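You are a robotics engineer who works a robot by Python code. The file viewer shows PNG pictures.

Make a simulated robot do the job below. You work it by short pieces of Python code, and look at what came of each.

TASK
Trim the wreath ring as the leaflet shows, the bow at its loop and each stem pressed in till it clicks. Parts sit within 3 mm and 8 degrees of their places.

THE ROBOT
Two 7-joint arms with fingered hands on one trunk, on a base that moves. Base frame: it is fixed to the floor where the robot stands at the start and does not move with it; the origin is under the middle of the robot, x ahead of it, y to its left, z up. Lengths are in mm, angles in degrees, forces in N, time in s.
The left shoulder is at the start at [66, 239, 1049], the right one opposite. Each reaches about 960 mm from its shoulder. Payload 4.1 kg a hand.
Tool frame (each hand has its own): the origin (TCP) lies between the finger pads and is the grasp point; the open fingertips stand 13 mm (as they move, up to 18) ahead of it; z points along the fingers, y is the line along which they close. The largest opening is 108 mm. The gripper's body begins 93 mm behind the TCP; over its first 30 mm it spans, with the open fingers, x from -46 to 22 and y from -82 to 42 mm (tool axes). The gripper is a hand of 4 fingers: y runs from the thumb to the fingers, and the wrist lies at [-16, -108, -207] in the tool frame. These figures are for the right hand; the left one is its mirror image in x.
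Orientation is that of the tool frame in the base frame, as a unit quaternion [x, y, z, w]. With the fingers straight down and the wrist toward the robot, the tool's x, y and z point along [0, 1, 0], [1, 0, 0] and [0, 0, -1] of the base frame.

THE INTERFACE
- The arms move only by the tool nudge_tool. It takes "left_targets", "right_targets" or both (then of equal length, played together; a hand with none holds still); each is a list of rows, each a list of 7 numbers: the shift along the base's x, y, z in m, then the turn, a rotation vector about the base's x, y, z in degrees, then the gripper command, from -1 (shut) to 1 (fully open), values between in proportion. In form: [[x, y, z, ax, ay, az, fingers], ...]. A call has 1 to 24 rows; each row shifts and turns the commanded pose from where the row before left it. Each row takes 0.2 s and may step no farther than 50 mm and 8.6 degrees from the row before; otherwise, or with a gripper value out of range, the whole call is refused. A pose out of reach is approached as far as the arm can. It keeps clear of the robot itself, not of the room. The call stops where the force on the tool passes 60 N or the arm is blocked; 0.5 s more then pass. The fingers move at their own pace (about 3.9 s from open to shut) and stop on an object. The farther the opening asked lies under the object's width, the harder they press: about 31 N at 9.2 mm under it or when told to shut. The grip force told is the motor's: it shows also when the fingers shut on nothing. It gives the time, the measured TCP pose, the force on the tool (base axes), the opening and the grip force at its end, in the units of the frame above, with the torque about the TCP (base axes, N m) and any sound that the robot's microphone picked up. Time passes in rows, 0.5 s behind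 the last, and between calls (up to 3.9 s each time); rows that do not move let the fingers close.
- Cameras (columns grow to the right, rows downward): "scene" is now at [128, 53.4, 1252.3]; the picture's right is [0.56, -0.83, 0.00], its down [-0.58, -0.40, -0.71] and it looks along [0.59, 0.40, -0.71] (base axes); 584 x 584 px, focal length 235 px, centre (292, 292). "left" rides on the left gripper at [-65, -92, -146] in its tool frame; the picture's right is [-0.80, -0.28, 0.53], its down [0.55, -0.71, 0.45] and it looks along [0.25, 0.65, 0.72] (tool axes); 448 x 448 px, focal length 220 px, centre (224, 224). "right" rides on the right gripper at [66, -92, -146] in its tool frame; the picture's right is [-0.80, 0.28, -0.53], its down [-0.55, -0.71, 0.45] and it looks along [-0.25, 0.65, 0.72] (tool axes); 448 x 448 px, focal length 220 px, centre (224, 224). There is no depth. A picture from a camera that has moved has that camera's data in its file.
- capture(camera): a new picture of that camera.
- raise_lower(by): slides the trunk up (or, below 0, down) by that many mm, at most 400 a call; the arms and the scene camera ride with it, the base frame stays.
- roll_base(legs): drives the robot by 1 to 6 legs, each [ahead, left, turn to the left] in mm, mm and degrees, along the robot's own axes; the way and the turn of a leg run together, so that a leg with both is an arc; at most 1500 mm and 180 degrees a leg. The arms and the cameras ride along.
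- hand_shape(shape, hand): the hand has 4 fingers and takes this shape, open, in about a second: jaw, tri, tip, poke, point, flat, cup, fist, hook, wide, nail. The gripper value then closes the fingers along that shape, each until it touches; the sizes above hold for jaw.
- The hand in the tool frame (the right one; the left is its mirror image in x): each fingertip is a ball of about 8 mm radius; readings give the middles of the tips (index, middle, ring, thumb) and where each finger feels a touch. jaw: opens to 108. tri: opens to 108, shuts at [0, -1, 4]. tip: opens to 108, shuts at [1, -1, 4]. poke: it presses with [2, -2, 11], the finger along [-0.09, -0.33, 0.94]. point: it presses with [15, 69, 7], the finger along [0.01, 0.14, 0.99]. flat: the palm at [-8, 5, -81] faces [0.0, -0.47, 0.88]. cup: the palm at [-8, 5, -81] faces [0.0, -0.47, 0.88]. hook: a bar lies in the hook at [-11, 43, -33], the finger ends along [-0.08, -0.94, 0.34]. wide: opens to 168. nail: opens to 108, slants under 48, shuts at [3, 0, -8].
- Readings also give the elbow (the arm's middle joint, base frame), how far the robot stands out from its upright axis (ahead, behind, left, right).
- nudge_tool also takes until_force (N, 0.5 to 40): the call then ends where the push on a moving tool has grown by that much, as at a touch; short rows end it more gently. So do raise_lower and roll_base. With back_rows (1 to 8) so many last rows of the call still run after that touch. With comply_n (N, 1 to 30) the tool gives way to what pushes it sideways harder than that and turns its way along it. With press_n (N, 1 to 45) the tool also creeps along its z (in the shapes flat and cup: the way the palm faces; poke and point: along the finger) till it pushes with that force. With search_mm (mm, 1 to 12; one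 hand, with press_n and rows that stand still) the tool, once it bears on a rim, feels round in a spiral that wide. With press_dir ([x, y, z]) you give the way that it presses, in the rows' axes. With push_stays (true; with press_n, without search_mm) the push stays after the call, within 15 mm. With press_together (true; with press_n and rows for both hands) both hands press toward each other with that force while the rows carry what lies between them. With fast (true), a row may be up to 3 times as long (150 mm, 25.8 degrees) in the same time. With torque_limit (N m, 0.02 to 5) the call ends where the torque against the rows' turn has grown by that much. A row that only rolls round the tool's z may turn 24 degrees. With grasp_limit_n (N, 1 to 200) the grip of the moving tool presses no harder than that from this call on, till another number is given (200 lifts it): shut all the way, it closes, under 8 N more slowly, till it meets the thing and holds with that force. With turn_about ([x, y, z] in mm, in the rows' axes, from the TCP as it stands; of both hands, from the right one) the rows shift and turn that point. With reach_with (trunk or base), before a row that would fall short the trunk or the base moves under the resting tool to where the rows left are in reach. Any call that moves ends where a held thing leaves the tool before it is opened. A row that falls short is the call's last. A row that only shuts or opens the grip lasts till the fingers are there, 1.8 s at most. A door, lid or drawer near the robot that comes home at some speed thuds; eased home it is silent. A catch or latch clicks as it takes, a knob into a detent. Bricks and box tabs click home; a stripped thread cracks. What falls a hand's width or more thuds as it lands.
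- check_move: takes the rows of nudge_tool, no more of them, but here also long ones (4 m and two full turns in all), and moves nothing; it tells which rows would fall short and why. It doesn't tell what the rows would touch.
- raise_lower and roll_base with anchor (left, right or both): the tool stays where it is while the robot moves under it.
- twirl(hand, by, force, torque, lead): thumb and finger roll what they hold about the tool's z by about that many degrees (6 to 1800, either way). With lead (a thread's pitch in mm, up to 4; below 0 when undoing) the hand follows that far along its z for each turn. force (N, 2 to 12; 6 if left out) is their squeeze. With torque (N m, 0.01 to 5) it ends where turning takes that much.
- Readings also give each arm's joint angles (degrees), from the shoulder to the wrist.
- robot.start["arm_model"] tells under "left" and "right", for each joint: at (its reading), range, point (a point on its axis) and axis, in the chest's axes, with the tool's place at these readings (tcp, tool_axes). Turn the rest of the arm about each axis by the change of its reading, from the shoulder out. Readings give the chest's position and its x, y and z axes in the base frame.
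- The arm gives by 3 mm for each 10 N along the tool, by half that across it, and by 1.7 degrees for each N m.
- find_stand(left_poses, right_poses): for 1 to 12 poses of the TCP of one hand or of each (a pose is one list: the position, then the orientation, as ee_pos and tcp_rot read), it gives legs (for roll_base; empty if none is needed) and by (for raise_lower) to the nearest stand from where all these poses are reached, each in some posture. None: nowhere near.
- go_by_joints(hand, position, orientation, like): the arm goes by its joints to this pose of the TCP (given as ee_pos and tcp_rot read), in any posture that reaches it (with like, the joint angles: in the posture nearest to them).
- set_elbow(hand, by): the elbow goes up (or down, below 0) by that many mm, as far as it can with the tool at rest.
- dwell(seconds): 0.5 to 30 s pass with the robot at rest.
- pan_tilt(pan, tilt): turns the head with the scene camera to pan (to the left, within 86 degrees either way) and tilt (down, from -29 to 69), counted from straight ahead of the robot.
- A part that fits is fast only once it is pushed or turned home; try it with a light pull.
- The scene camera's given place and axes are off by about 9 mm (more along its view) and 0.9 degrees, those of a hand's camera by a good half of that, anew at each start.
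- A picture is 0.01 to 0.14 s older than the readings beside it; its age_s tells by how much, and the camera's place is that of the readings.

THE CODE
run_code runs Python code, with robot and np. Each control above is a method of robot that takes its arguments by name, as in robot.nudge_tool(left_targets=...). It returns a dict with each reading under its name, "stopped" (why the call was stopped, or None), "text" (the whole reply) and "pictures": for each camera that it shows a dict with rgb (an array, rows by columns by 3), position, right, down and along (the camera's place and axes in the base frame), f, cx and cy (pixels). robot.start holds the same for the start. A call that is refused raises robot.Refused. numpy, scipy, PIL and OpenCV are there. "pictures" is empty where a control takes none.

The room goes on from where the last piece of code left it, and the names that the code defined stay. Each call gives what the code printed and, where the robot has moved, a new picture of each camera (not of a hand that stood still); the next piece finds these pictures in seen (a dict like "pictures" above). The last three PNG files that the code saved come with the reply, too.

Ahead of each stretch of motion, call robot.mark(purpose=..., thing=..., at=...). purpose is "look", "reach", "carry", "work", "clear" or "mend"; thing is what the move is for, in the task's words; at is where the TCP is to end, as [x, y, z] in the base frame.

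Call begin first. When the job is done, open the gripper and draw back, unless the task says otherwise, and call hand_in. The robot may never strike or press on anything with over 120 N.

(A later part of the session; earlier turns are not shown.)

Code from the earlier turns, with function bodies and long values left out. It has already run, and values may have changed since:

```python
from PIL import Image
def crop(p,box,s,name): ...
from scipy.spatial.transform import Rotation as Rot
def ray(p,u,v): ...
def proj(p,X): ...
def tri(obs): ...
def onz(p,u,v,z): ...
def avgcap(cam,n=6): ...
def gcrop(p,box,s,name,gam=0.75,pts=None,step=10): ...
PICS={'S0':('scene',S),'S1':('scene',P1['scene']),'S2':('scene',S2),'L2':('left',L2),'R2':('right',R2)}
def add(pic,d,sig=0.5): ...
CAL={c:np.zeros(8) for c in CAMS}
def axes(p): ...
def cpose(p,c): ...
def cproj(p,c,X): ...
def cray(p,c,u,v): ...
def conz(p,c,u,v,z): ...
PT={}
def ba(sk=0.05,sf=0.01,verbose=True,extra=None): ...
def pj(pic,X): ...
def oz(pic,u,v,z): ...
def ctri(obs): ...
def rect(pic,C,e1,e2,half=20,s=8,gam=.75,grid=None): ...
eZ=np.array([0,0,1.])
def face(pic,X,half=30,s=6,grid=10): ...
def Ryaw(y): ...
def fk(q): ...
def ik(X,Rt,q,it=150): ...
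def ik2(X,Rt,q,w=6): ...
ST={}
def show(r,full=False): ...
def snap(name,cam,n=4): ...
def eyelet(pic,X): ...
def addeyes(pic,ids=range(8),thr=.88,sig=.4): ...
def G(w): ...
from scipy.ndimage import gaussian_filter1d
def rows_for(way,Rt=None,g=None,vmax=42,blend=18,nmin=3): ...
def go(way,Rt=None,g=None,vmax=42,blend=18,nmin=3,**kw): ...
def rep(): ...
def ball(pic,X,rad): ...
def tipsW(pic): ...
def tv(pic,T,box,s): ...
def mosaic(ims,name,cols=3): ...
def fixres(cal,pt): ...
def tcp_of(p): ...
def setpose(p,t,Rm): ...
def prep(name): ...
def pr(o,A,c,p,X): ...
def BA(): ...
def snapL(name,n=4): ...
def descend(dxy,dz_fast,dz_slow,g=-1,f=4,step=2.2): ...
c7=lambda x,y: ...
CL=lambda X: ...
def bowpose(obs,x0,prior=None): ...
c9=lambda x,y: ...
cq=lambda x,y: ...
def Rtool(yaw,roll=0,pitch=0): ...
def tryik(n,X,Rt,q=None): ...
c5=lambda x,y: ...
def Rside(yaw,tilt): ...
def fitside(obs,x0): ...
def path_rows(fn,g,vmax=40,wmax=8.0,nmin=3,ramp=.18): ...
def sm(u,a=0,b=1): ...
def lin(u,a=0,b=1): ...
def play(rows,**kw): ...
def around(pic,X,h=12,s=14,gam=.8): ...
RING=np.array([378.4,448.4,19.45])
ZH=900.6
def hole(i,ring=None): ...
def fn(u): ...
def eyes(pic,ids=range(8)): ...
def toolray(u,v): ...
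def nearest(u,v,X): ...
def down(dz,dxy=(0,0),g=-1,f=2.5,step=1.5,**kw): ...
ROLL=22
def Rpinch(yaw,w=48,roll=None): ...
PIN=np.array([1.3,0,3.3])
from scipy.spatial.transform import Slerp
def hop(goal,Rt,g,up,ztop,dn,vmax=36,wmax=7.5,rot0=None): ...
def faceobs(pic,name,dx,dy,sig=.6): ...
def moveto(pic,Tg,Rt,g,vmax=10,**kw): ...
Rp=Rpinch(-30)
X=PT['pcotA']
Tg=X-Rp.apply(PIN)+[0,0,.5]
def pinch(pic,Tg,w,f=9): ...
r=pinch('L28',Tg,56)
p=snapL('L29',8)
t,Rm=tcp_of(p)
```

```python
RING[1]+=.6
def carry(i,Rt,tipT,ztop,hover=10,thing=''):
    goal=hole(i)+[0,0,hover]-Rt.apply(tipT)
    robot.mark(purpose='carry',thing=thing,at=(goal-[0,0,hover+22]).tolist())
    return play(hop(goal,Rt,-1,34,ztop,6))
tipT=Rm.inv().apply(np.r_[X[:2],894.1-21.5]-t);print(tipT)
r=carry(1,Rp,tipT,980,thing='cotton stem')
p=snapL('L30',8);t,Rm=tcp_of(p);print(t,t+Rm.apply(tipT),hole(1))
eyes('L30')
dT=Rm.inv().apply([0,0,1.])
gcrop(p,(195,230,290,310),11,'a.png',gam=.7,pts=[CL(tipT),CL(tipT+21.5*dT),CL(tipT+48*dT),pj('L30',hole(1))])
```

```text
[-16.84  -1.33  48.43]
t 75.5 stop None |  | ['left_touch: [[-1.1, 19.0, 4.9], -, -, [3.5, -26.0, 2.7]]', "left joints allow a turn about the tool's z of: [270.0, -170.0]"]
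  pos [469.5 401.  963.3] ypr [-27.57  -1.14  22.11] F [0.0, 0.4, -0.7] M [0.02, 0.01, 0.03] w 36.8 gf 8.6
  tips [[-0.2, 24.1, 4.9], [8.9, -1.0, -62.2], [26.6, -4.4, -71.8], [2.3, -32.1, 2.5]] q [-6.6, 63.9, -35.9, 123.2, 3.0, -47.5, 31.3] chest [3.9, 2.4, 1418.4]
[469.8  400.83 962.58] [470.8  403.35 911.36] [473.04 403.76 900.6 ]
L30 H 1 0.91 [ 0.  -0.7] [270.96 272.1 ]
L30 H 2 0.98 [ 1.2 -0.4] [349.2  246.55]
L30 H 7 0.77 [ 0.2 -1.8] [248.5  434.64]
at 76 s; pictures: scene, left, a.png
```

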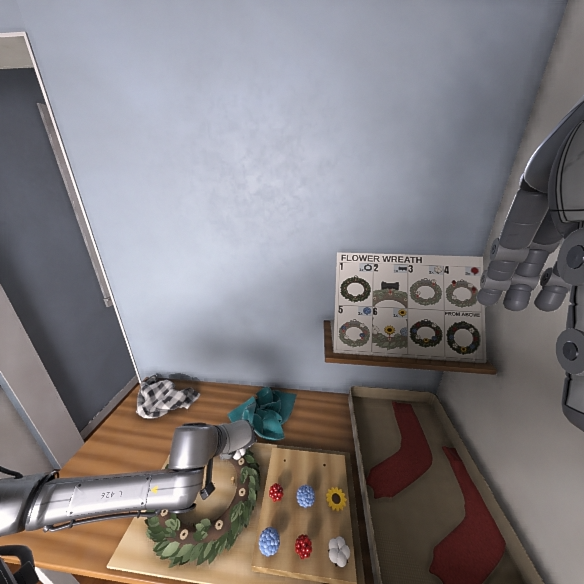

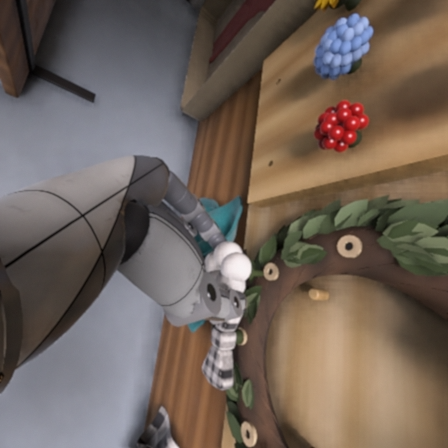

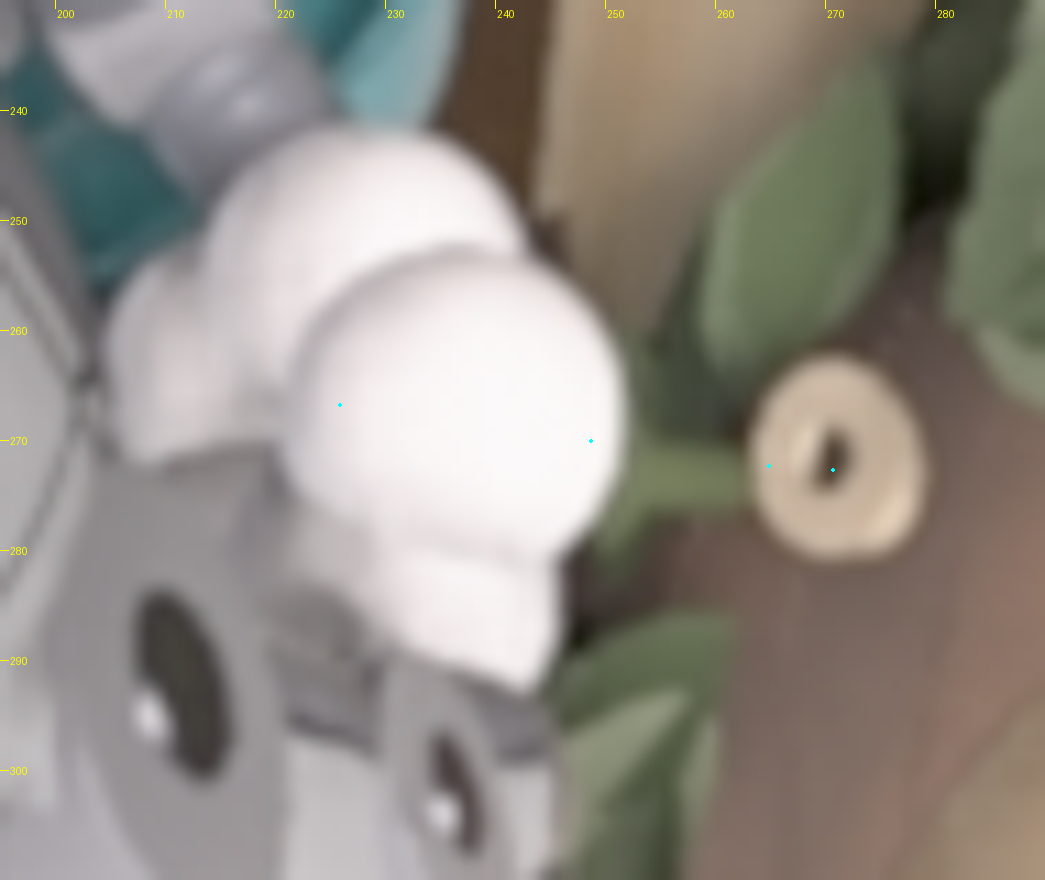

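```python
def inhand(pic,tip_px,tip0,head):
    t,Rm=tcp_of(PICS[pic][1]);o,d=toolray(*tip_px);up=Rm.inv().apply([0,0,1.])
    tip=o+d*(((tip0-o)@up)/(d@up));ax=Rm.apply(tip-head);ax/=np.linalg.norm(ax)
    rv=np.cross(ax,[0,0,-1.]);print('tip',tip,'shift(world)',Rm.apply(tip-tip0),'tilt fix',np.degrees(rv));return tip,rv
headT=nearest(227.5,270.7,np.array([1.2,-3.8,3.6]));print(headT)
tip2,rv=inhand('L30',(263.9,274),tipT,headT)
Rt=Rot.from_rotvec(rv*.85)*Rm
Hh=oz('L30',270.6,271.9,ZH);print(Hh)
r=moveto('L30',Hh+[0,0,1.5]-Rt.apply(tip2),Rt,-1,vmax=4)
p=snapL('L31',8);t,Rm=tcp_of(p);print(t,t+Rm.apply(tip2),Hh)
eyes('L31')
gcrop(p,(235,250,285,295),18,'a.png',gam=.7,pts=[CL(tip2),pj('L31',Hh)])
```

```text
[ 1.12 -4.38  3.98]
tip [-15.05  -1.9   49.15] shift(world) [ 0.38  1.97 -0.  ] tilt fix [-0.29  4.8   0.  ]
[473.56 403.11 900.6 ]
t 77.2 stop None |  | ['left_touch: [[0.0, 18.5, 4.6], -, -, [2.7, -25.9, 3.3]]', "left joints allow a turn about the tool's z of: [260.0, -170.0]"]
  pos [477.2 400.2 952.7] ypr [-27.56   2.02  19.8 ] F [-0.1, -0.1, 0.2] M [0.02, -0.03, 0.01] w 36.4 gf 9.1
  tips [[-0.2, 24.1, 4.9], [8.9, -1.0, -62.2], [26.6, -4.4, -71.8], [2.3, -32.1, 2.5]] q [-2.3, 64.3, -38.6, 121.3, 9.1, -48.9, 29.6] chest [3.9, 2.3, 1418.4]
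[478.16 400.4  951.83] [476.11 404.39 900.59] [473.56 403.11 900.6 ]
L31 H 1 0.78 [0.3 0.8] [265.78 275.58]
L31 H 2 0.98 [2.1 0.9] [348.94 250.12]
at 77 s; pictures: scene, left, a.png
```

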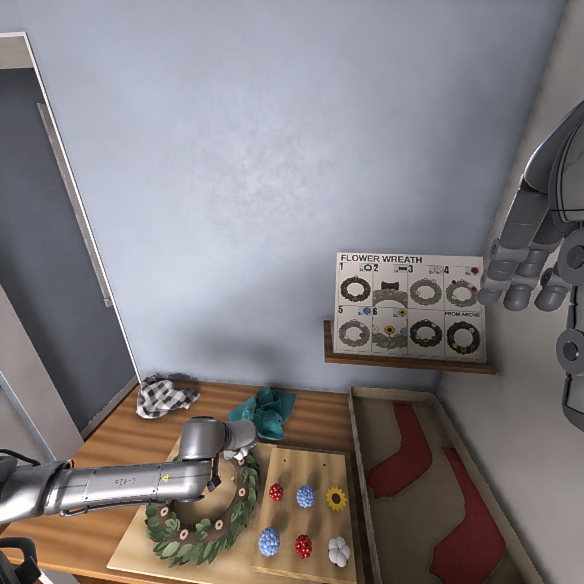

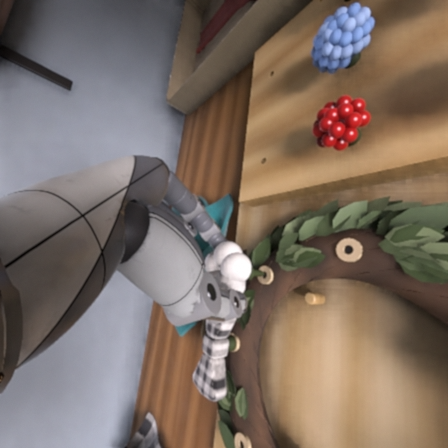

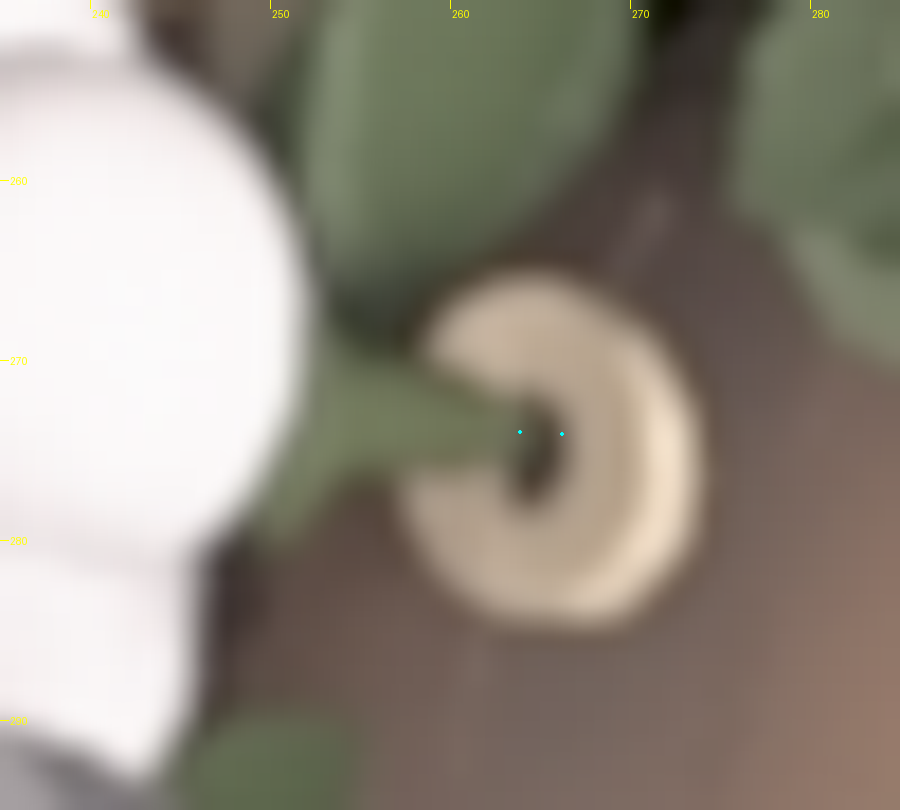

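```python
def feed(dxy,dz=17,f=2.5):
    rows=[[float(dxy[0]/1000),float(dxy[1]/1000),-.0004,0,0,0,-1]]+[[0,0,-.0015,0,0,0,-1]]*3
    n=int(np.ceil((dz-4.9)/2.6));rows+=[[0,0,-float(dz-4.9)/n/1000,0,0,0,-1]]*n
    r=robot.nudge_tool(left_targets=rows,until_force=f);show(r);return r
r=feed((-.7,1.1))
p=snapL('L32',8);t,Rm=tcp_of(p);print(t,t+Rm.apply(tip2),Hh)
eyes('L32')
gcrop(p,(195,230,290,310),9,'a.png',gam=.7,pts=[CL(tip2),pj('L32',Hh)])
```

```text
t 79.3 stop None |  | ['left_touch: [[-0.2, 19.3, 5.2], -, -, [3.2, -26.4, 3.1]]', "left joints allow a turn about the tool's z of: [260.0, -170.0]"]
  pos [476.4 400.6 935.1] ypr [-27.56   2.02  19.8 ] F [0.2, -0.3, 0.3] M [0.0, 0.03, -0.02] w 36.4 gf 9.0
  tips [[-0.2, 24.1, 4.9], [8.9, -1.0, -62.2], [26.6, -4.4, -71.8], [2.3, -32.1, 2.5]] q [-2.8, 62.5, -39.1, 119.1, 7.5, -47.5, 29.2] chest [4.0, 2.4, 1418.4]
[476.95 400.15 935.73] [474.94 404.09 884.49] [473.56 403.11 900.6 ]
L32 H 2 0.98 [1.3 0.1] [339.18 245.9 ]
at 79 s; pictures: scene, left, a.png
```

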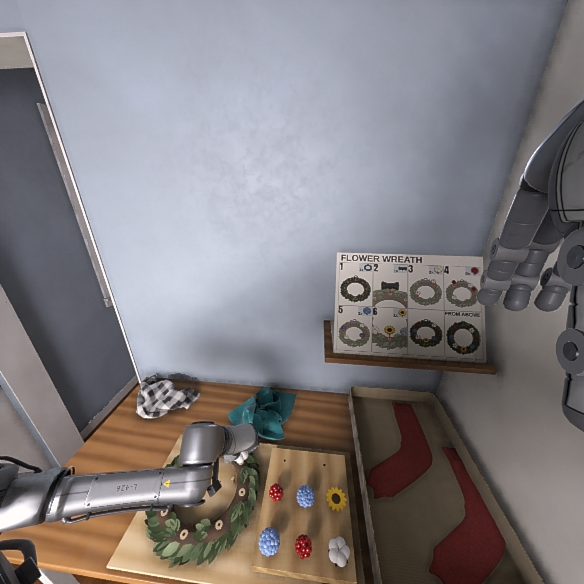

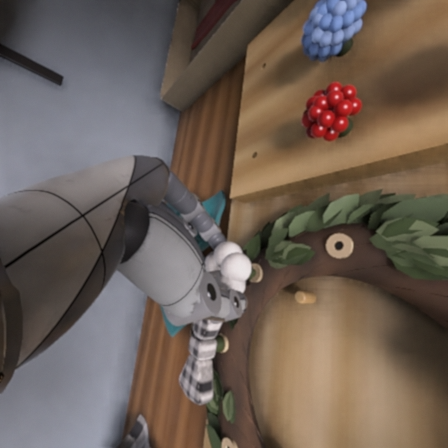

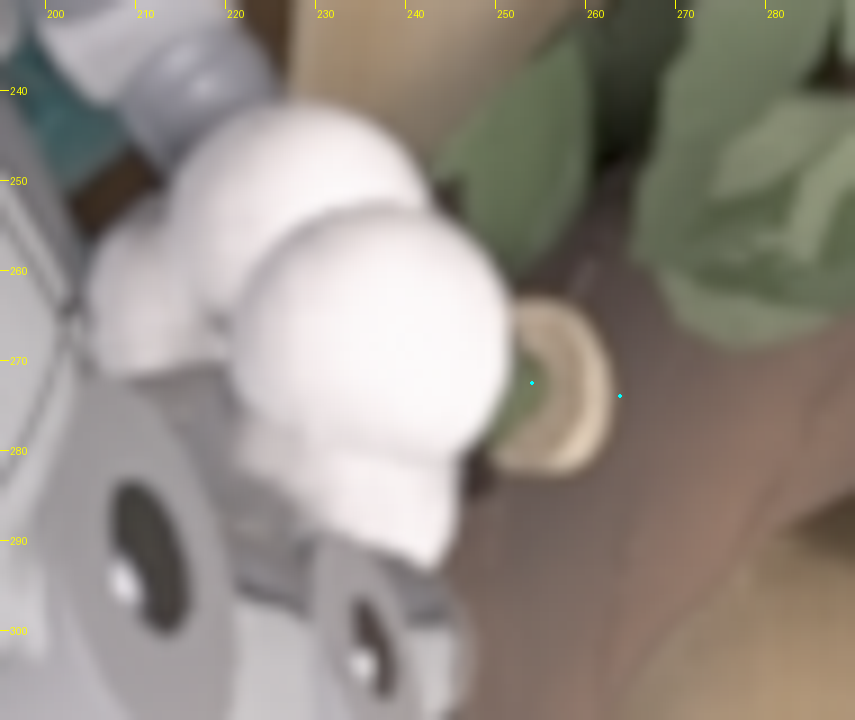

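```python
robot.mark(purpose='work',thing='cotton stem',at=[476,400,929])
r=down(8.5,(0,0),f=6,step=1.25)
p=snapL('L33',8);t,Rm=tcp_of(p);print(t,t+Rm.apply(tip2),Hh)
if 'snap' in r['text']:
    r=down(-3,(0,0),f=12,step=1.5)
    p=snapL('L34',8);t,Rm=tcp_of(p);print(t)
    mosaic([gcrop(PICS[k][1],(215,235,290,305),9,None,gam=.8,pts=[pj(k,Hh)]) for k in ('L33','L34')],'a.png',2)
else: gcrop(p,(195,230,290,310),9,'a.png',gam=.7,pts=[CL(tip2),pj('L33',Hh)])
```

```text
t 81.1 stop None |  | ['left_touch: [[-0.9, 18.1, 4.8], -, -, [2.4, -26.3, 4.1]]', "left joints allow a turn about the tool's z of: [260.0, -180.0]", 'heard: snap']
  pos [477.  398.1 928.3] ypr [-27.55   2.06  19.95] F [-0.9, 1.5, 4.0] M [0.07, 0.07, 0.05] w 36.3 gf 8.8
  tips [[0.1, 23.8, 4.8], [8.9, -1.0, -62.2], [26.6, -4.4, -71.8], [2.3, -32.1, 2.5]] q [-2.2, 62.3, -40.2, 118.0, 6.7, -47.0, 30.0] chest [3.8, 3.4, 1419.2]
[477.36 398.27 928.81] [475.33 402.34 877.58] [473.56 403.11 900.6 ]
t 82.0 stop None |  | ['left_touch: [[-1.2, 19.3, 5.5], -, -, [2.2, -25.4, 3.0]]', "left joints allow a turn about the tool's z of: [260.0, -170.0]"]
  pos [477.6 398.5 929.4] ypr [-27.52   2.22  19.92] F [1.4, -0.6, -1.5] M [-0.02, -0.03, -0.01] w 36.0 gf 8.4
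  tips [[0.1, 23.8, 4.8], [8.9, -1.0, -62.2], [26.6, -4.4, -71.8], [2.3, -32.1, 2.5]] q [-2.2, 62.4, -40.2, 118.3, 6.9, -47.2, 30.0] chest [3.8, 3.0, 1417.8]
[477.33 398.7  929.68]
at 82 s; pictures: scene, left, a.png
```

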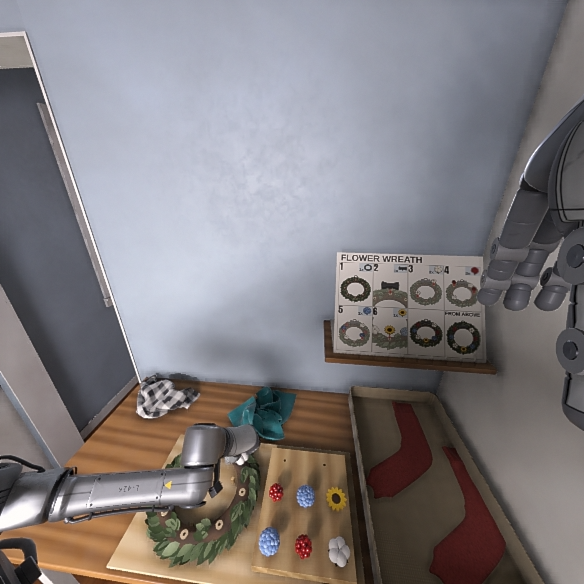

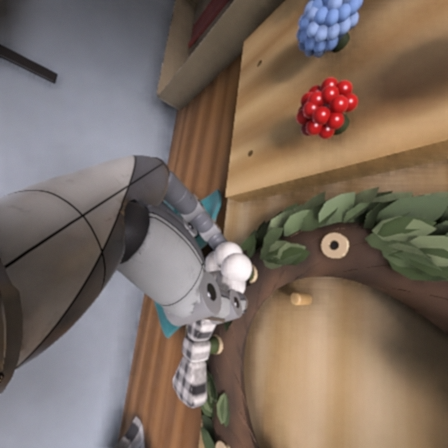

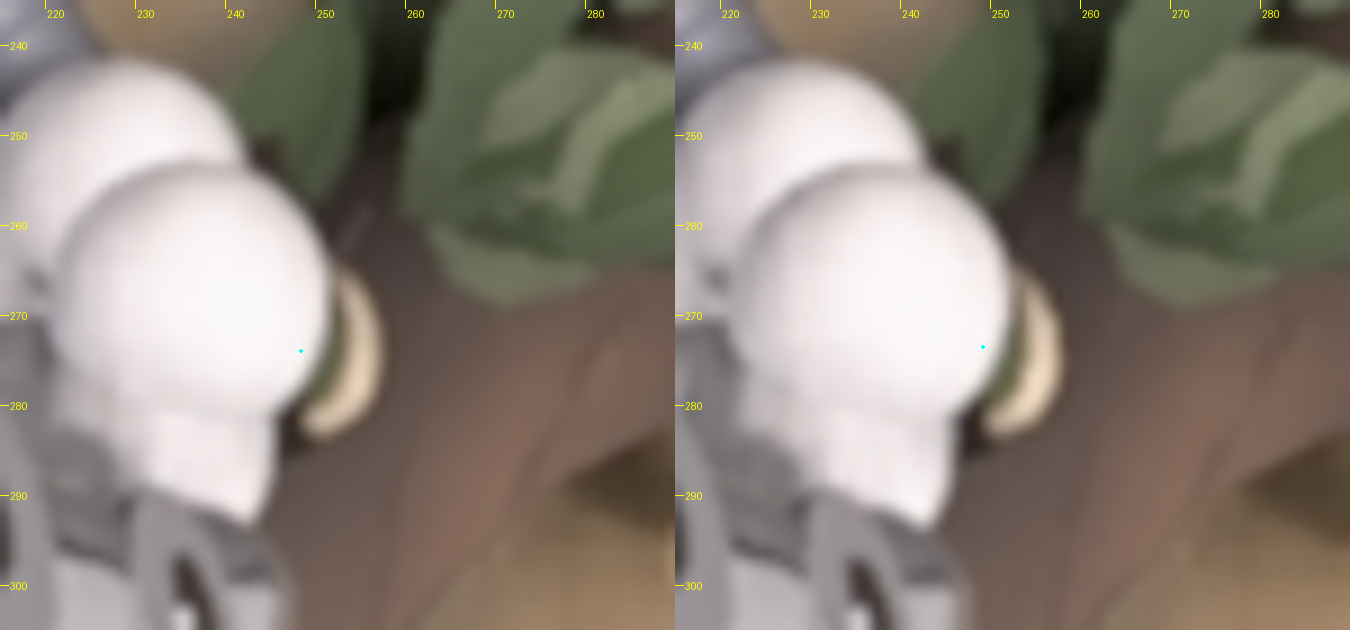

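```python
eX=np.array([1.,0,0]);eY=np.array([0,1.,0])
Image.fromarray(np.vstack([np.hstack([rect(pic,PT[k],-eY,-eX,32,6,.7,10) for k in ('pcotA','pcotB','pberA','pberB')]) for pic in ('S3','R2')])).save('a.png')
c=np.array(ST['left_ee_pos']);Rc=Rot.from_quat(ST['left_tcp_rot'])
def chain(seq):
    rows=[];a=(np.array(ST['left_ee_pos']),Rot.from_quat(ST['left_tcp_rot']))
    for b in seq: rows.append([*((b[0]-a[0])/1000),*(b[1]*a[1].inv()).as_rotvec(degrees=True),0]);a=b
    return robot.check_move(left_targets=[[float(v) for v in q] for q in rows])['text'].split('\n')[0][:300]
for y in (-55,-35,-15,5):
    Rq=Rpinch(y);X=PT['pcotB'];H=hole(5)
    print(y,chain([(c+[0,0,50],Rc),(X+[0,0,55],Rq),(X,Rq),(X+[0,0,85],Rq),(H+[0,0,100],Rq),(H+[0,0,28],Rq)]))
    q=tryik(' pick',X,Rq);tryik(' up',X+[0,0,85],Rq,q);tryik(' mid',(X+H)/2+[0,0,92],Rq,q);tryik(' place',H+[0,0,28],Rq,q)
```

```text
-55 every row is in reach
 pick [17, 39, -75, 122, -13, -64, 31] err 0.1 m 22 wrist [ 310.  133. 1116.] elbow [ 194.  449. 1120.]
 up [9, 30, -58, 134, -6, -79, 10] err 0.1 m 10 wrist [ 310.  133. 1201.] elbow [ 148.  404. 1081.]
 mid [35, 85, -105, 137, -36, -44, 70] err 0.2 m 7 wrist [ 238.  339. 1198.] elbow [ 175.  609. 1386.]
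 place [-36, 27, 30, 103, -100, 63, 79] err 0.0 m 30 wrist [ 166.  545. 1124.] elbow [-137.  409. 1140.]
-35 every row is in reach
 pick [1, 21, -59, 117, -24, -75, 25] err 0.0 m 27 wrist [ 299.   89. 1116.] elbow [  98.  350. 1053.]
 up [-2, 10, -50, 128, -24, -87, 6] err 0.1 m 16 wrist [ 300.   89. 1201.] elbow [  79.  283. 1038.]
 mid [28, 78, -99, 142, -28, -67, 73] err 0.2 m 2 wrist [ 228.  295. 1198.] elbow [ 179.  599. 1332.]
 place [-7, 94, -70, 111, -72, -32, 118] err 0.0 m 33 wrist [ 156.  501. 1124.] elbow [  64.  623. 1420.]
-15 every row is in reach
 pick [-2, 9, -54, 111, -36, -84, 32] err 0.0 m 31 wrist [ 305.   45. 1116.] elbow [  74.  274. 1037.]
 up [-3, 0, -48, 121, -39, -93, 16] err 0.1 m 22 wrist [ 305.   45. 1201.] elbow [  70.  216. 1036.]
 mid [-21, 28, -33, 142, -21, -80, 17] err 0.2 m 2 wrist [ 233.  251. 1198.] elbow [ -48.  399. 1090.]
 place [-7, 91, -73, 119, -46, -48, 105] err 0.0 m 25 wrist [ 161.  457. 1124.] elbow [  61.  622. 1396.]
5 every row is in reach
 pick [-3, -1, -49, 103, -45, -92, 42] err 0.1 m 22 wrist [ 325.    5. 1116.] elbow [  73.  209. 1036.]
 up [-3, -8, -45, 113, -50, -99, 28] err 0.1 m 15 wrist [ 325.    5. 1201.] elbow [  76.  161. 1043.]
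 mid [-21, 8, -28, 137, -36, -88, 15] err 0.2 m 7 wrist [ 253.  211. 1198.] elbow [ -41.  273. 1052.]
 place [-11, 85, -65, 125, -28, -64, 100] err 0.1 m 19 wrist [ 181.  417. 1124.] elbow [  45.  617. 1357.]
at 82 s; pictures: scene, a.png
```

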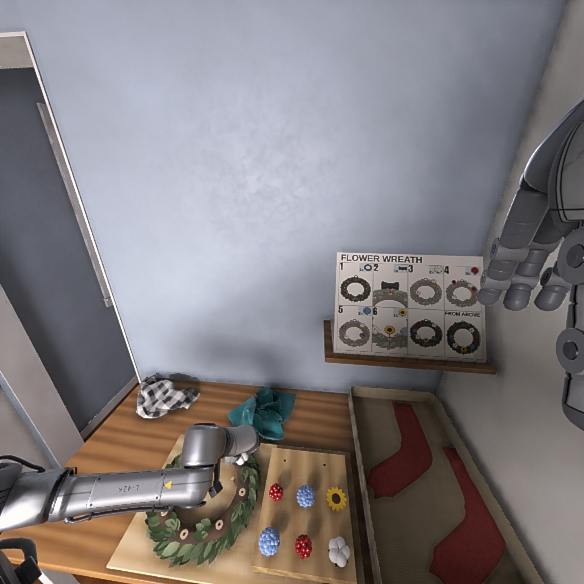

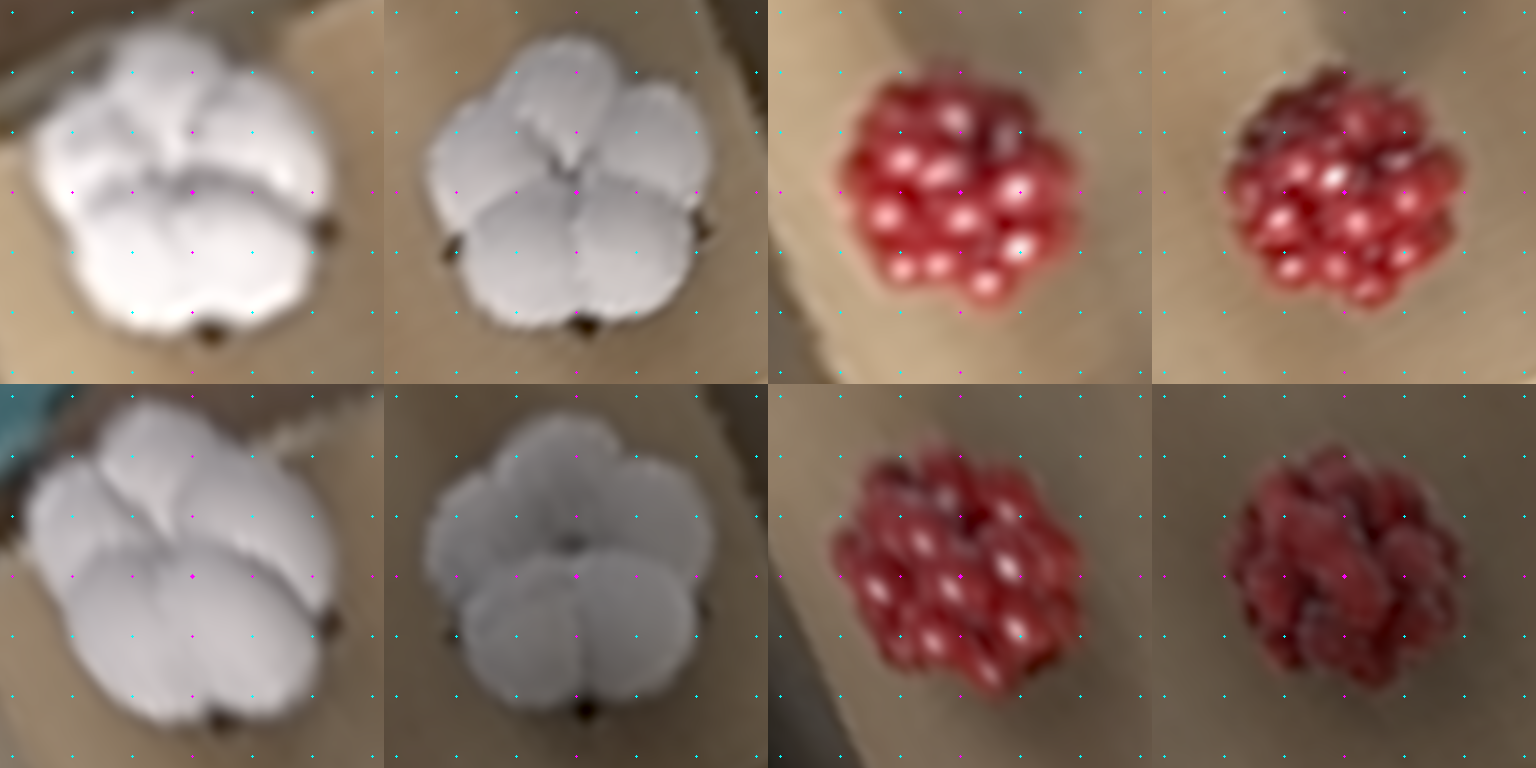

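```python
def release(w,thing,dz=-.5):
    robot.mark(purpose='clear',thing=thing,at=(np.array(ST['left_ee_pos'])+[0,0,35]).tolist())
    r=robot.nudge_tool(left_targets=([[0,0,dz/1000,0,0,0,-1]] if dz else [])+[[0,0,0,0,0,0,G(w)]]);show(r);return r
r=release(62,'cotton stem',0)
assert r['left_grip_width']>54
Rp=Rpinch(-31);X=PT['pcotB'];Tg=X-Rp.apply([1.3,-3.2,3.6])+[0,0,.6]
robot.mark(purpose='reach',thing='cotton stem',at=Tg.tolist())
r=play(hop(Tg+[0,0,28],Rp,G(62),28,975,8))
p=snapL('L35',8);t,Rm=tcp_of(p);print(t,Tg);snap('S35','scene',8);prep('S35');eyes('S35')
Image.fromarray(face('L35',X,40,8)).save('a.png')
```

```text
t 83.5 stop None |  | ['left_mean force: [0.21, -0.29, -0.77]', "left joints allow a turn about the tool's z of: [260.0, -170.0]"]
  pos [477.6 398.7 929.9] ypr [-27.55   2.06  19.95] F [0.2, -0.4, 0.3] M [0.02, 0.02, -0.02] w 67.5 gf 0.0
  tips [[0.0, 38.1, 4.9], [9.4, -4.3, -51.1], [26.3, -8.4, -60.0], [3.2, -40.3, 3.3]] q [-2.2, 62.5, -40.2, 118.3, 6.9, -47.1, 30.0] chest [3.6, 2.9, 1417.8]
t 87.9 stop None |  | ["left joints allow a turn about the tool's z of: [300.0, -80.0]"]
  pos [431.6  80.3 951.5] ypr [-28.13  -0.69  21.76] F [0.3, 0.5, -0.6] M [-0.05, -0.02, -0.02] w 63.4 gf 0.0
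  tips [[0.3, 38.0, 4.1], [9.4, -4.3, -51.1], [26.3, -8.4, -60.0], [3.8, -39.0, 2.5]] q [10.2, 24.5, -65.4, 121.8, -20.9, -86.8, 35.2] chest [4.1, -0.1, 1418.3]
[431.57  80.33 951.38] [429.19  78.78 923.64]
S35 H 2 0.93 [1.2 0.3] [241.82 491.84]
S35 H 3 0.95 [ 1.  -0.2] [218.85 524.66]
S35 H 4 0.94 [ 1.  -0.2] [183.81 534.14]
S35 H 5 0.93 [0.7 0.2] [164.2  511.35]
S35 H 6 0.92 [0.6 0.1] [171.84 476.89]
S35 H 7 0.92 [0.8 0.5] [195.85 452.44]
at 88 s; pictures: scene, left, a.png
```

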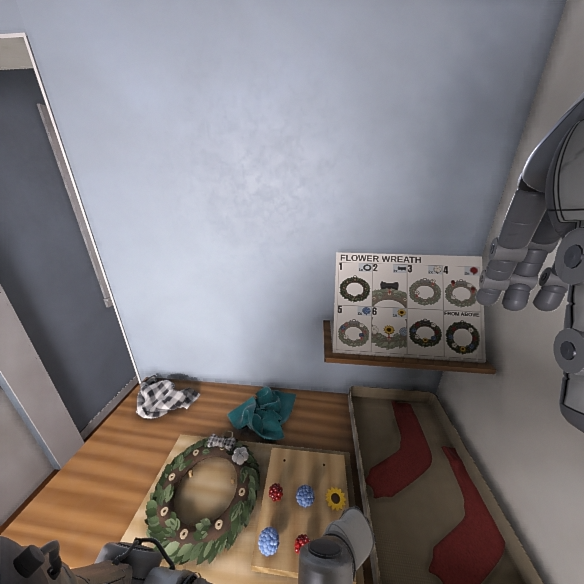

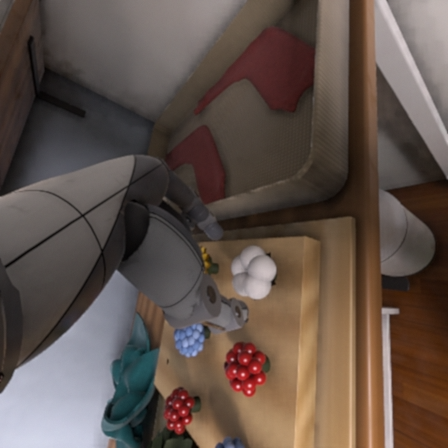

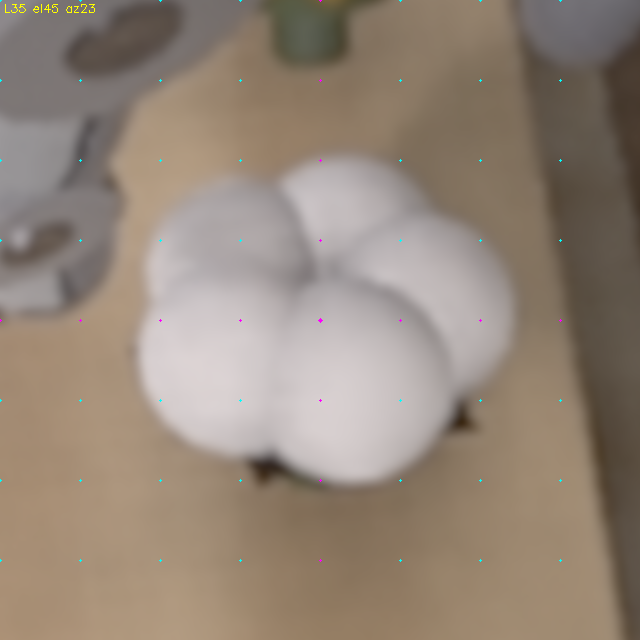

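```python
RING[0]+=1.0
r=moveto('L35',Tg,Rp,G(62))
p=snapL('L36',8);t,Rm=tcp_of(p);print(t,Tg,p['tcam'])
Image.fromarray(face('L36',X,40,8)).save('a.png')
```

```text
t 89.3 stop None |  | ["left joints allow a turn about the tool's z of: [300.0, -80.0]"]
  pos [426.1  79.1 925.2] ypr [-28.1   -0.88  22.07] F [-0.5, -0.4, 0.3] M [0.02, 0.03, -0.02] w 63.4 gf 0.1
  tips [[0.3, 38.0, 4.1], [9.4, -4.3, -51.1], [26.3, -8.4, -60.0], [3.8, -39.0, 2.5]] q [8.5, 24.3, -66.6, 117.9, -23.5, -82.9, 37.1] chest [4.0, -0.0, 1418.3]
[425.6   78.96 925.3 ] [429.19  78.78 923.64] [425.11  78.83 925.4 ]
at 89 s; pictures: scene, left, a.png
```

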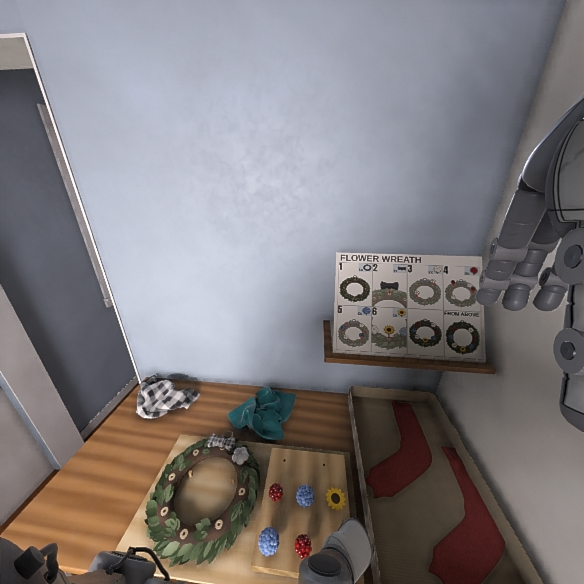

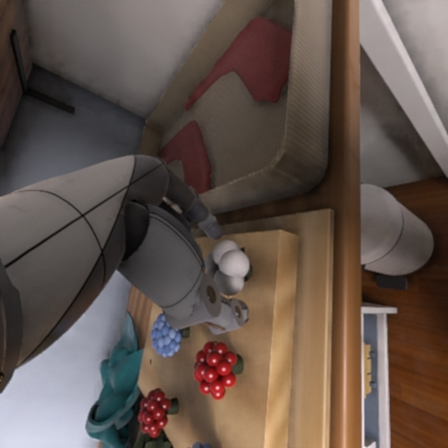

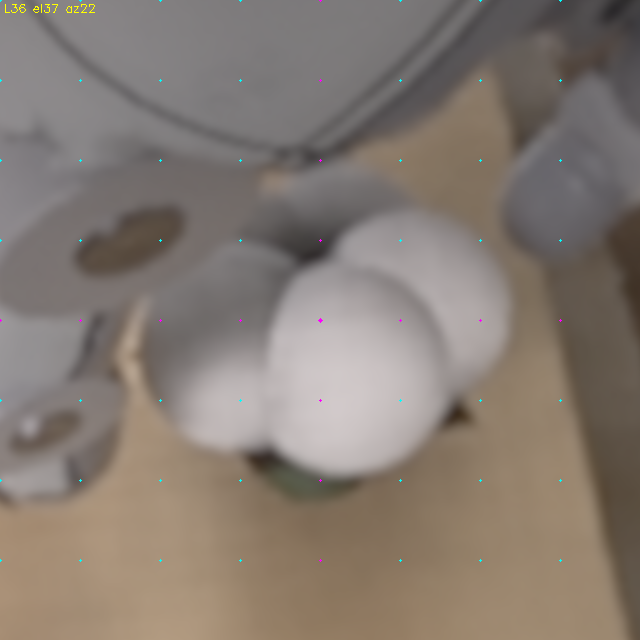

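```python
r=pinch('L36',Tg+[-.3,.3,0],60)
p=snapL('L37',8);t,Rm=tcp_of(p);print(t,Tg)
assert 30<r['left_grip_width']<50
tipT=Rm.inv().apply(np.r_[X[:2],894.1-21.5]-t);print(tipT);dT=Rm.inv().apply([0,0,1.])
r=carry(5,Rp,tipT,999,thing='cotton stem')
p=snapL('L38',8);t,Rm=tcp_of(p);print(t,t+Rm.apply(tipT),hole(5))
eyes('L38');print(CL(tipT),CL(tipT+48*dT))
mosaic([gcrop(PICS[k][1],(200,235,285,305),9,None,gam=.7,pts=[CL(tipT),CL(tipT+21.5*dT),CL(tipT+48*dT),pj('L38',hole(5))]) for k in ('L37','L38')],'a.png',2)
```

```text
t 91.8 stop None |  | ['left_mean force: [0.16, 0.0, -0.05]', 'left_touch: [[-1.0, 20.0, 3.7], -, -, [3.1, -24.9, 3.0]]', "left joints allow a turn about the tool's z of: [300.0, -80.0]"]
  pos [430.   78.7 922.7] ypr [-28.12  -0.97  22.01] F [0.0, -0.4, -0.4] M [-0.04, 0.03, -0.02] w 41.6 gf 9.4
  tips [[-0.6, 25.3, 3.5], [9.5, -4.2, -60.8], [28.6, -5.2, -68.8], [2.8, -31.0, 2.7]] q [8.8, 24.3, -66.4, 117.2, -23.2, -82.3, 37.2] chest [4.0, -0.0, 1418.3]
[429.77  78.66 922.55] [429.19  78.78 923.64]
[-16.53  -4.62  47.12]
t 97.2 stop None |  | ['left_touch: [[-0.6, 20.4, 4.4], -, -, [2.9, -24.7, 2.8]]', "left joints allow a turn about the tool's z of: [40.0, -160.0]"]
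  pos [286.6 490.4 959.1] ypr [-28.19  -1.34  22.19] F [0.1, 0.7, -0.8] M [-0.01, 0.0, 0.01] w 41.3 gf 9.2
  tips [[-0.6, 25.3, 3.5], [8.4, -2.0, -64.7], [27.2, -3.9, -71.3], [2.8, -31.0, 2.7]] q [-49.0, 72.7, -14.9, 121.4, -30.7, -20.1, 58.3] chest [1.0, 2.8, 1417.8]
[287.22 489.8  959.2 ] [285.44 493.65 909.24] [284.76 494.24 900.6 ]
L38 H 2 0.79 [-1.5  1. ] [248.77 137.34]
L38 H 3 0.89 [0.  0.1] [290.02 138.46]
L38 H 4 0.90 [ 0.5 -0.7] [307.8  199.79]
L38 H 5 0.87 [-0.1 -1. ] [272.29 275.9 ]
[265.51 275.05] [226.08 269.81]
at 97 s; pictures: scene, left, a.png
```

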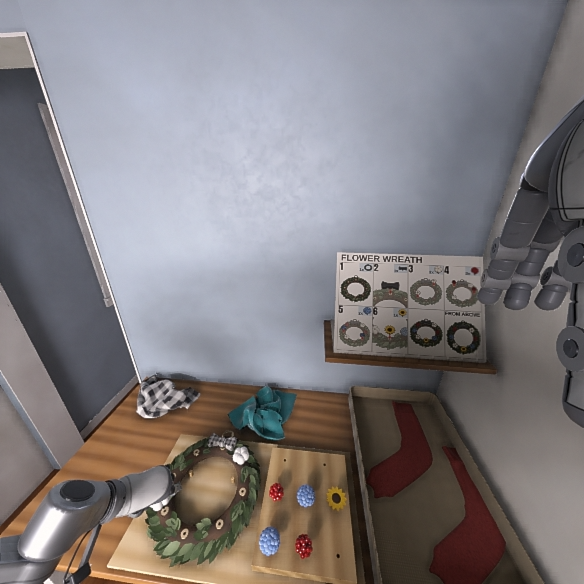

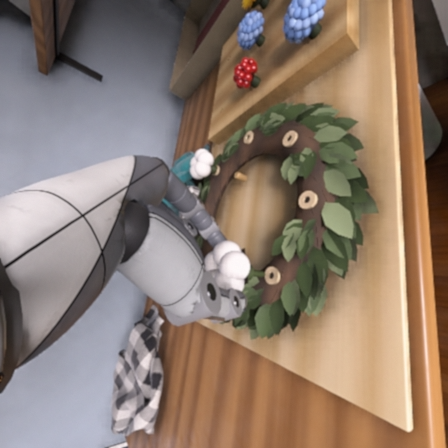

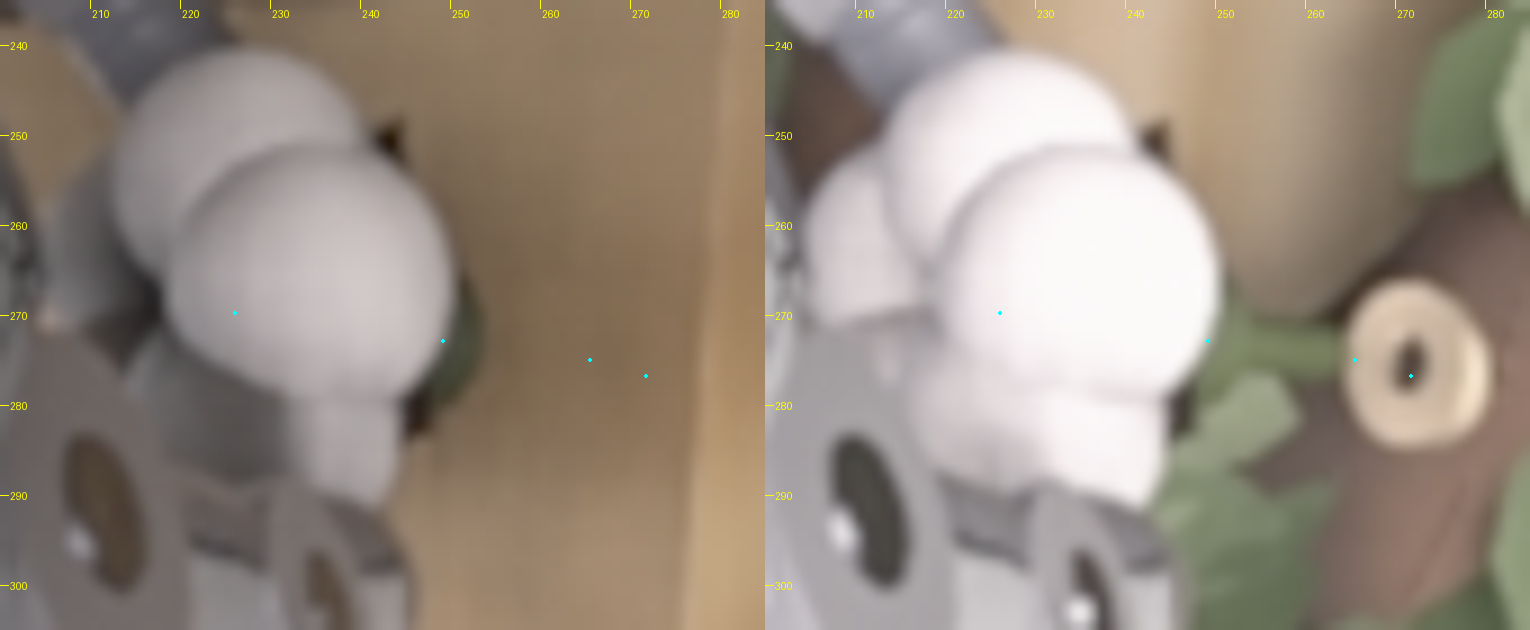

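```python
def mouth(pic,new,tip_px,hole_px,fix=0.,head=None):
    global tip2,Hh,t,Rm
    t,Rm=tcp_of(PICS[pic][1])
    tip2,rv=inhand(pic,tip_px,tipT,tipT+48*dT if head is None else head)
    Rt=Rot.from_rotvec(rv*fix)*Rm;Hh=oz(pic,*hole_px,ZH);print('hole',Hh)
    r=moveto(pic,Hh+[0,0,1.8]-Rt.apply(tip2),Rt if fix else None,-1,vmax=4)
    p=snapL(new,8);t,Rm=tcp_of(p);print(t,'tip-hole',t+Rm.apply(tip2)-Hh,'px',CL(tip2),pj(new,Hh))
    eyes(new);u,v=CL(tip2)
    gcrop(p,(int(u)-28,int(v)-22,int(u)+22,int(v)+22),18,'a.png',gam=.7,pts=[CL(tip2),pj(new,Hh)],step=5)
mouth('L38','L39',(265,274.4),(271.8,275.7))
```

```text
tip [-16.32  -3.74  47.22] shift(world) [ 0.89 -0.21  0.  ] tilt fix [0.26 1.47 0.  ]
hole [285.3  493.37 900.6 ]
t 98.3 stop None |  | ['left_touch: [[-1.3, 20.1, 3.7], -, -, [3.0, -25.0, 3.9]]', "left joints allow a turn about the tool's z of: [50.0, -150.0]"]
  pos [285.4 490.2 953.5] ypr [-28.19  -1.34  22.19] F [0.0, -0.1, -0.4] M [0.01, -0.01, -0.02] w 41.3 gf 9.3
  tips [[-0.6, 25.3, 3.5], [8.4, -2.0, -64.7], [27.2, -3.9, -71.3], [2.8, -31.0, 2.7]] q [-48.6, 71.8, -15.3, 120.6, -31.1, -19.7, 57.9] chest [1.0, 2.8, 1417.8]
[284.48 490.91 953.63] tip-hole [-1.78  1.14  3.06] px [265.  274.4] [266.43 272.77]
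L39 H 2 0.75 [-3.4  1.8] [245.37 135.33]
L39 H 3 0.86 [-1.4  0.8] [285.89 135.86]
L39 H 4 0.91 [-0.7  0.1] [302.94 197.4 ]
L39 H 5 0.77 [-1.8 -0.3] [267.78 274.45]
at 98 s; pictures: scene, left, a.png
```

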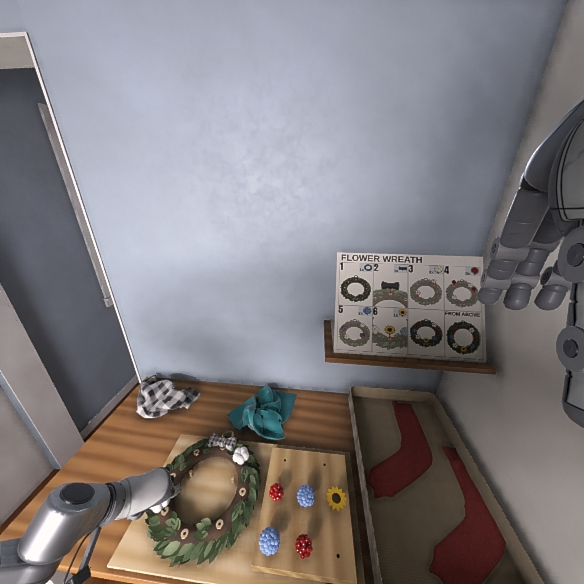

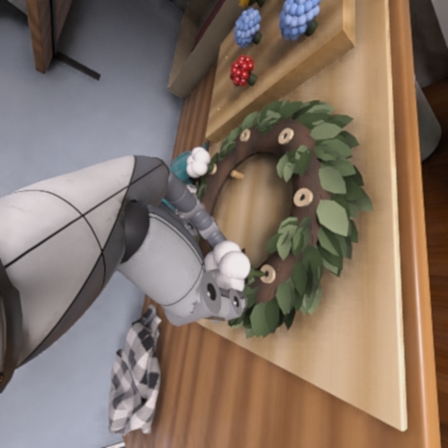

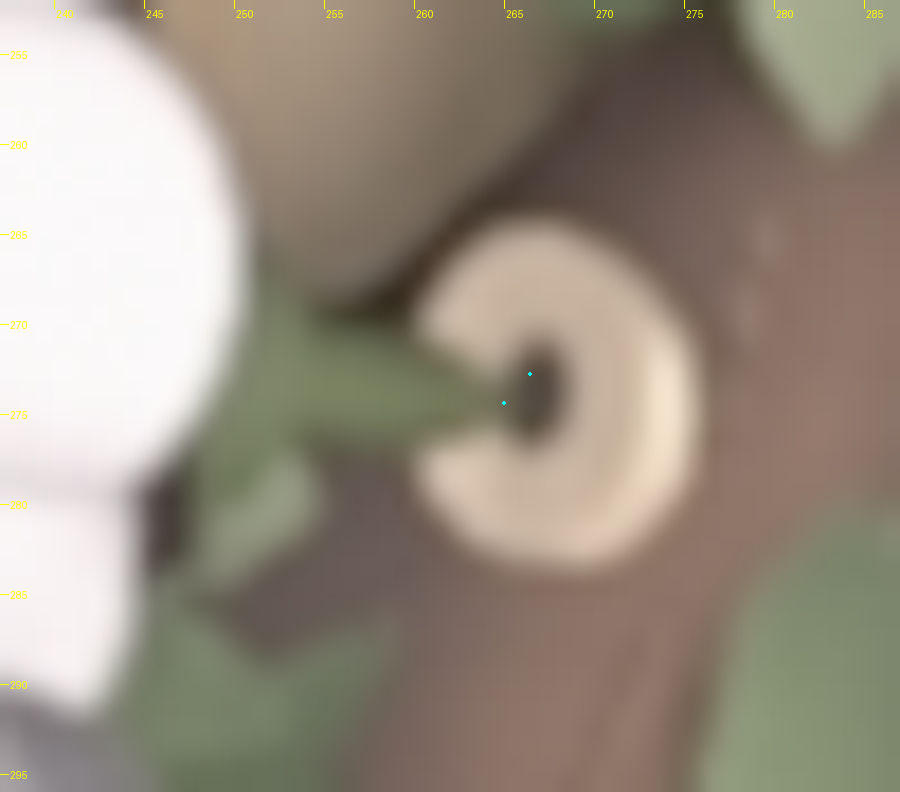

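```python
def seat(pic,new,hole_px,thing,extra=2.2):
    global t,Rm
    t,Rm=tcp_of(PICS[pic][1]);Hn=oz(pic,*hole_px,ZH);d=Hn-(t+Rm.apply(tip2));print('corr',d)
    r=feed(d[:2],-d[2]+17)
    if r['stopped']:
        p=snapL(new,8);gcrop(p,(195,230,290,310),9,'a.png',gam=.7,pts=[CL(tip2),pj(new,Hn)]);return False
    c=np.array(ST['left_ee_pos']);depth=(17+ZH-(c+Rm.apply(tip2))[2])/2
    robot.mark(purpose='work',thing=thing,at=(c-[0,0,22-depth]).tolist())
    r=down(22+extra-depth,(0,0),f=6.5,step=1.25);ok='snap' in r['text'] or 'click' in r['text']
    p=snapL(new,8);t,Rm=tcp_of(p);print('depth',ZH-(t+Rm.apply(tip2))[2],'snap',ok)
    if ok:
        r=robot.nudge_tool(left_targets=[[0,0,.0016,0,0,0,-1]]*2+[[0,0,0,0,0,0,-1]]*2);show(r)
        p=snapL(new+'b',8)
        mosaic([gcrop(PICS[k][1],(200,235,280,305),9,None,gam=.8,pts=[pj(k,Hn)]) for k in (new,new+'b')],'a.png',2)
    else: gcrop(p,(195,230,290,310),9,'a.png',gam=.7,pts=[CL(tip2),pj(new,Hn)])
    return ok
print(seat('L39','L40',(266.7,273.8),'cotton stem'))
```

```text
corr [ 0.98 -0.45 -3.06]
t 100.8 stop None |  | ['left_touch: [[-0.9, 20.2, 3.4], -, -, [3.0, -24.7, 2.8]]', "left joints allow a turn about the tool's z of: [50.0, -140.0]"]
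  pos [286.4 488.4 933.1] ypr [-28.19  -1.34  22.19] F [-0.7, 0.0, 0.6] M [0.03, 0.01, 0.05] w 39.1 gf 9.1
  tips [[0.6, 25.4, 3.9], [8.4, -2.0, -64.7], [27.2, -3.9, -71.3], [2.8, -31.0, 2.7]] q [-45.5, 69.4, -18.2, 118.0, -31.6, -19.3, 56.6] chest [1.0, 2.9, 1417.8]
t 102.5 stop None |  | ['left_touch: [[0.1, 19.8, 4.1], -, -, [3.6, -25.0, 3.0]]', "left joints allow a turn about the tool's z of: [50.0, -130.0]", 'heard: snap']
  pos [285.4 489.3 927.6] ypr [-28.29  -1.28  22.35] F [0.6, 0.0, 2.8] M [0.03, 0.01, -0.05] w 39.9 gf 9.0
  tips [[0.6, 25.4, 3.9], [8.4, -2.0, -64.7], [27.2, -3.9, -71.3], [2.8, -31.0, 2.7]] q [-45.0, 68.5, -18.4, 117.0, -31.9, -18.7, 56.2] chest [1.1, 2.5, 1417.8]
depth 22.636345613891194 snap True
t 103.8 stop None |  | ['left_mean force: [-0.1, -1.09, 1.19]', 'left_touch: [[-1.0, 19.7, 4.7], -, -, [3.4, -25.3, 2.9]]', "left joints allow a turn about the tool's z of: [50.0, -130.0]"]
  pos [285.6 489.4 927.9] ypr [-28.29  -1.28  22.35] F [-0.1, -0.7, 0.7] M [-0.02, -0.03, -0.03] w 39.9 gf 9.1
  tips [[0.6, 25.4, 3.9], [8.4, -2.0, -64.7], [27.2, -3.9, -71.3], [2.8, -31.0, 2.7]] q [-45.0, 68.6, -18.5, 117.1, -31.8, -18.8, 56.3] chest [0.9, 2.5, 1417.8]
True
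at 104 s; pictures: scene, left, a.png
```

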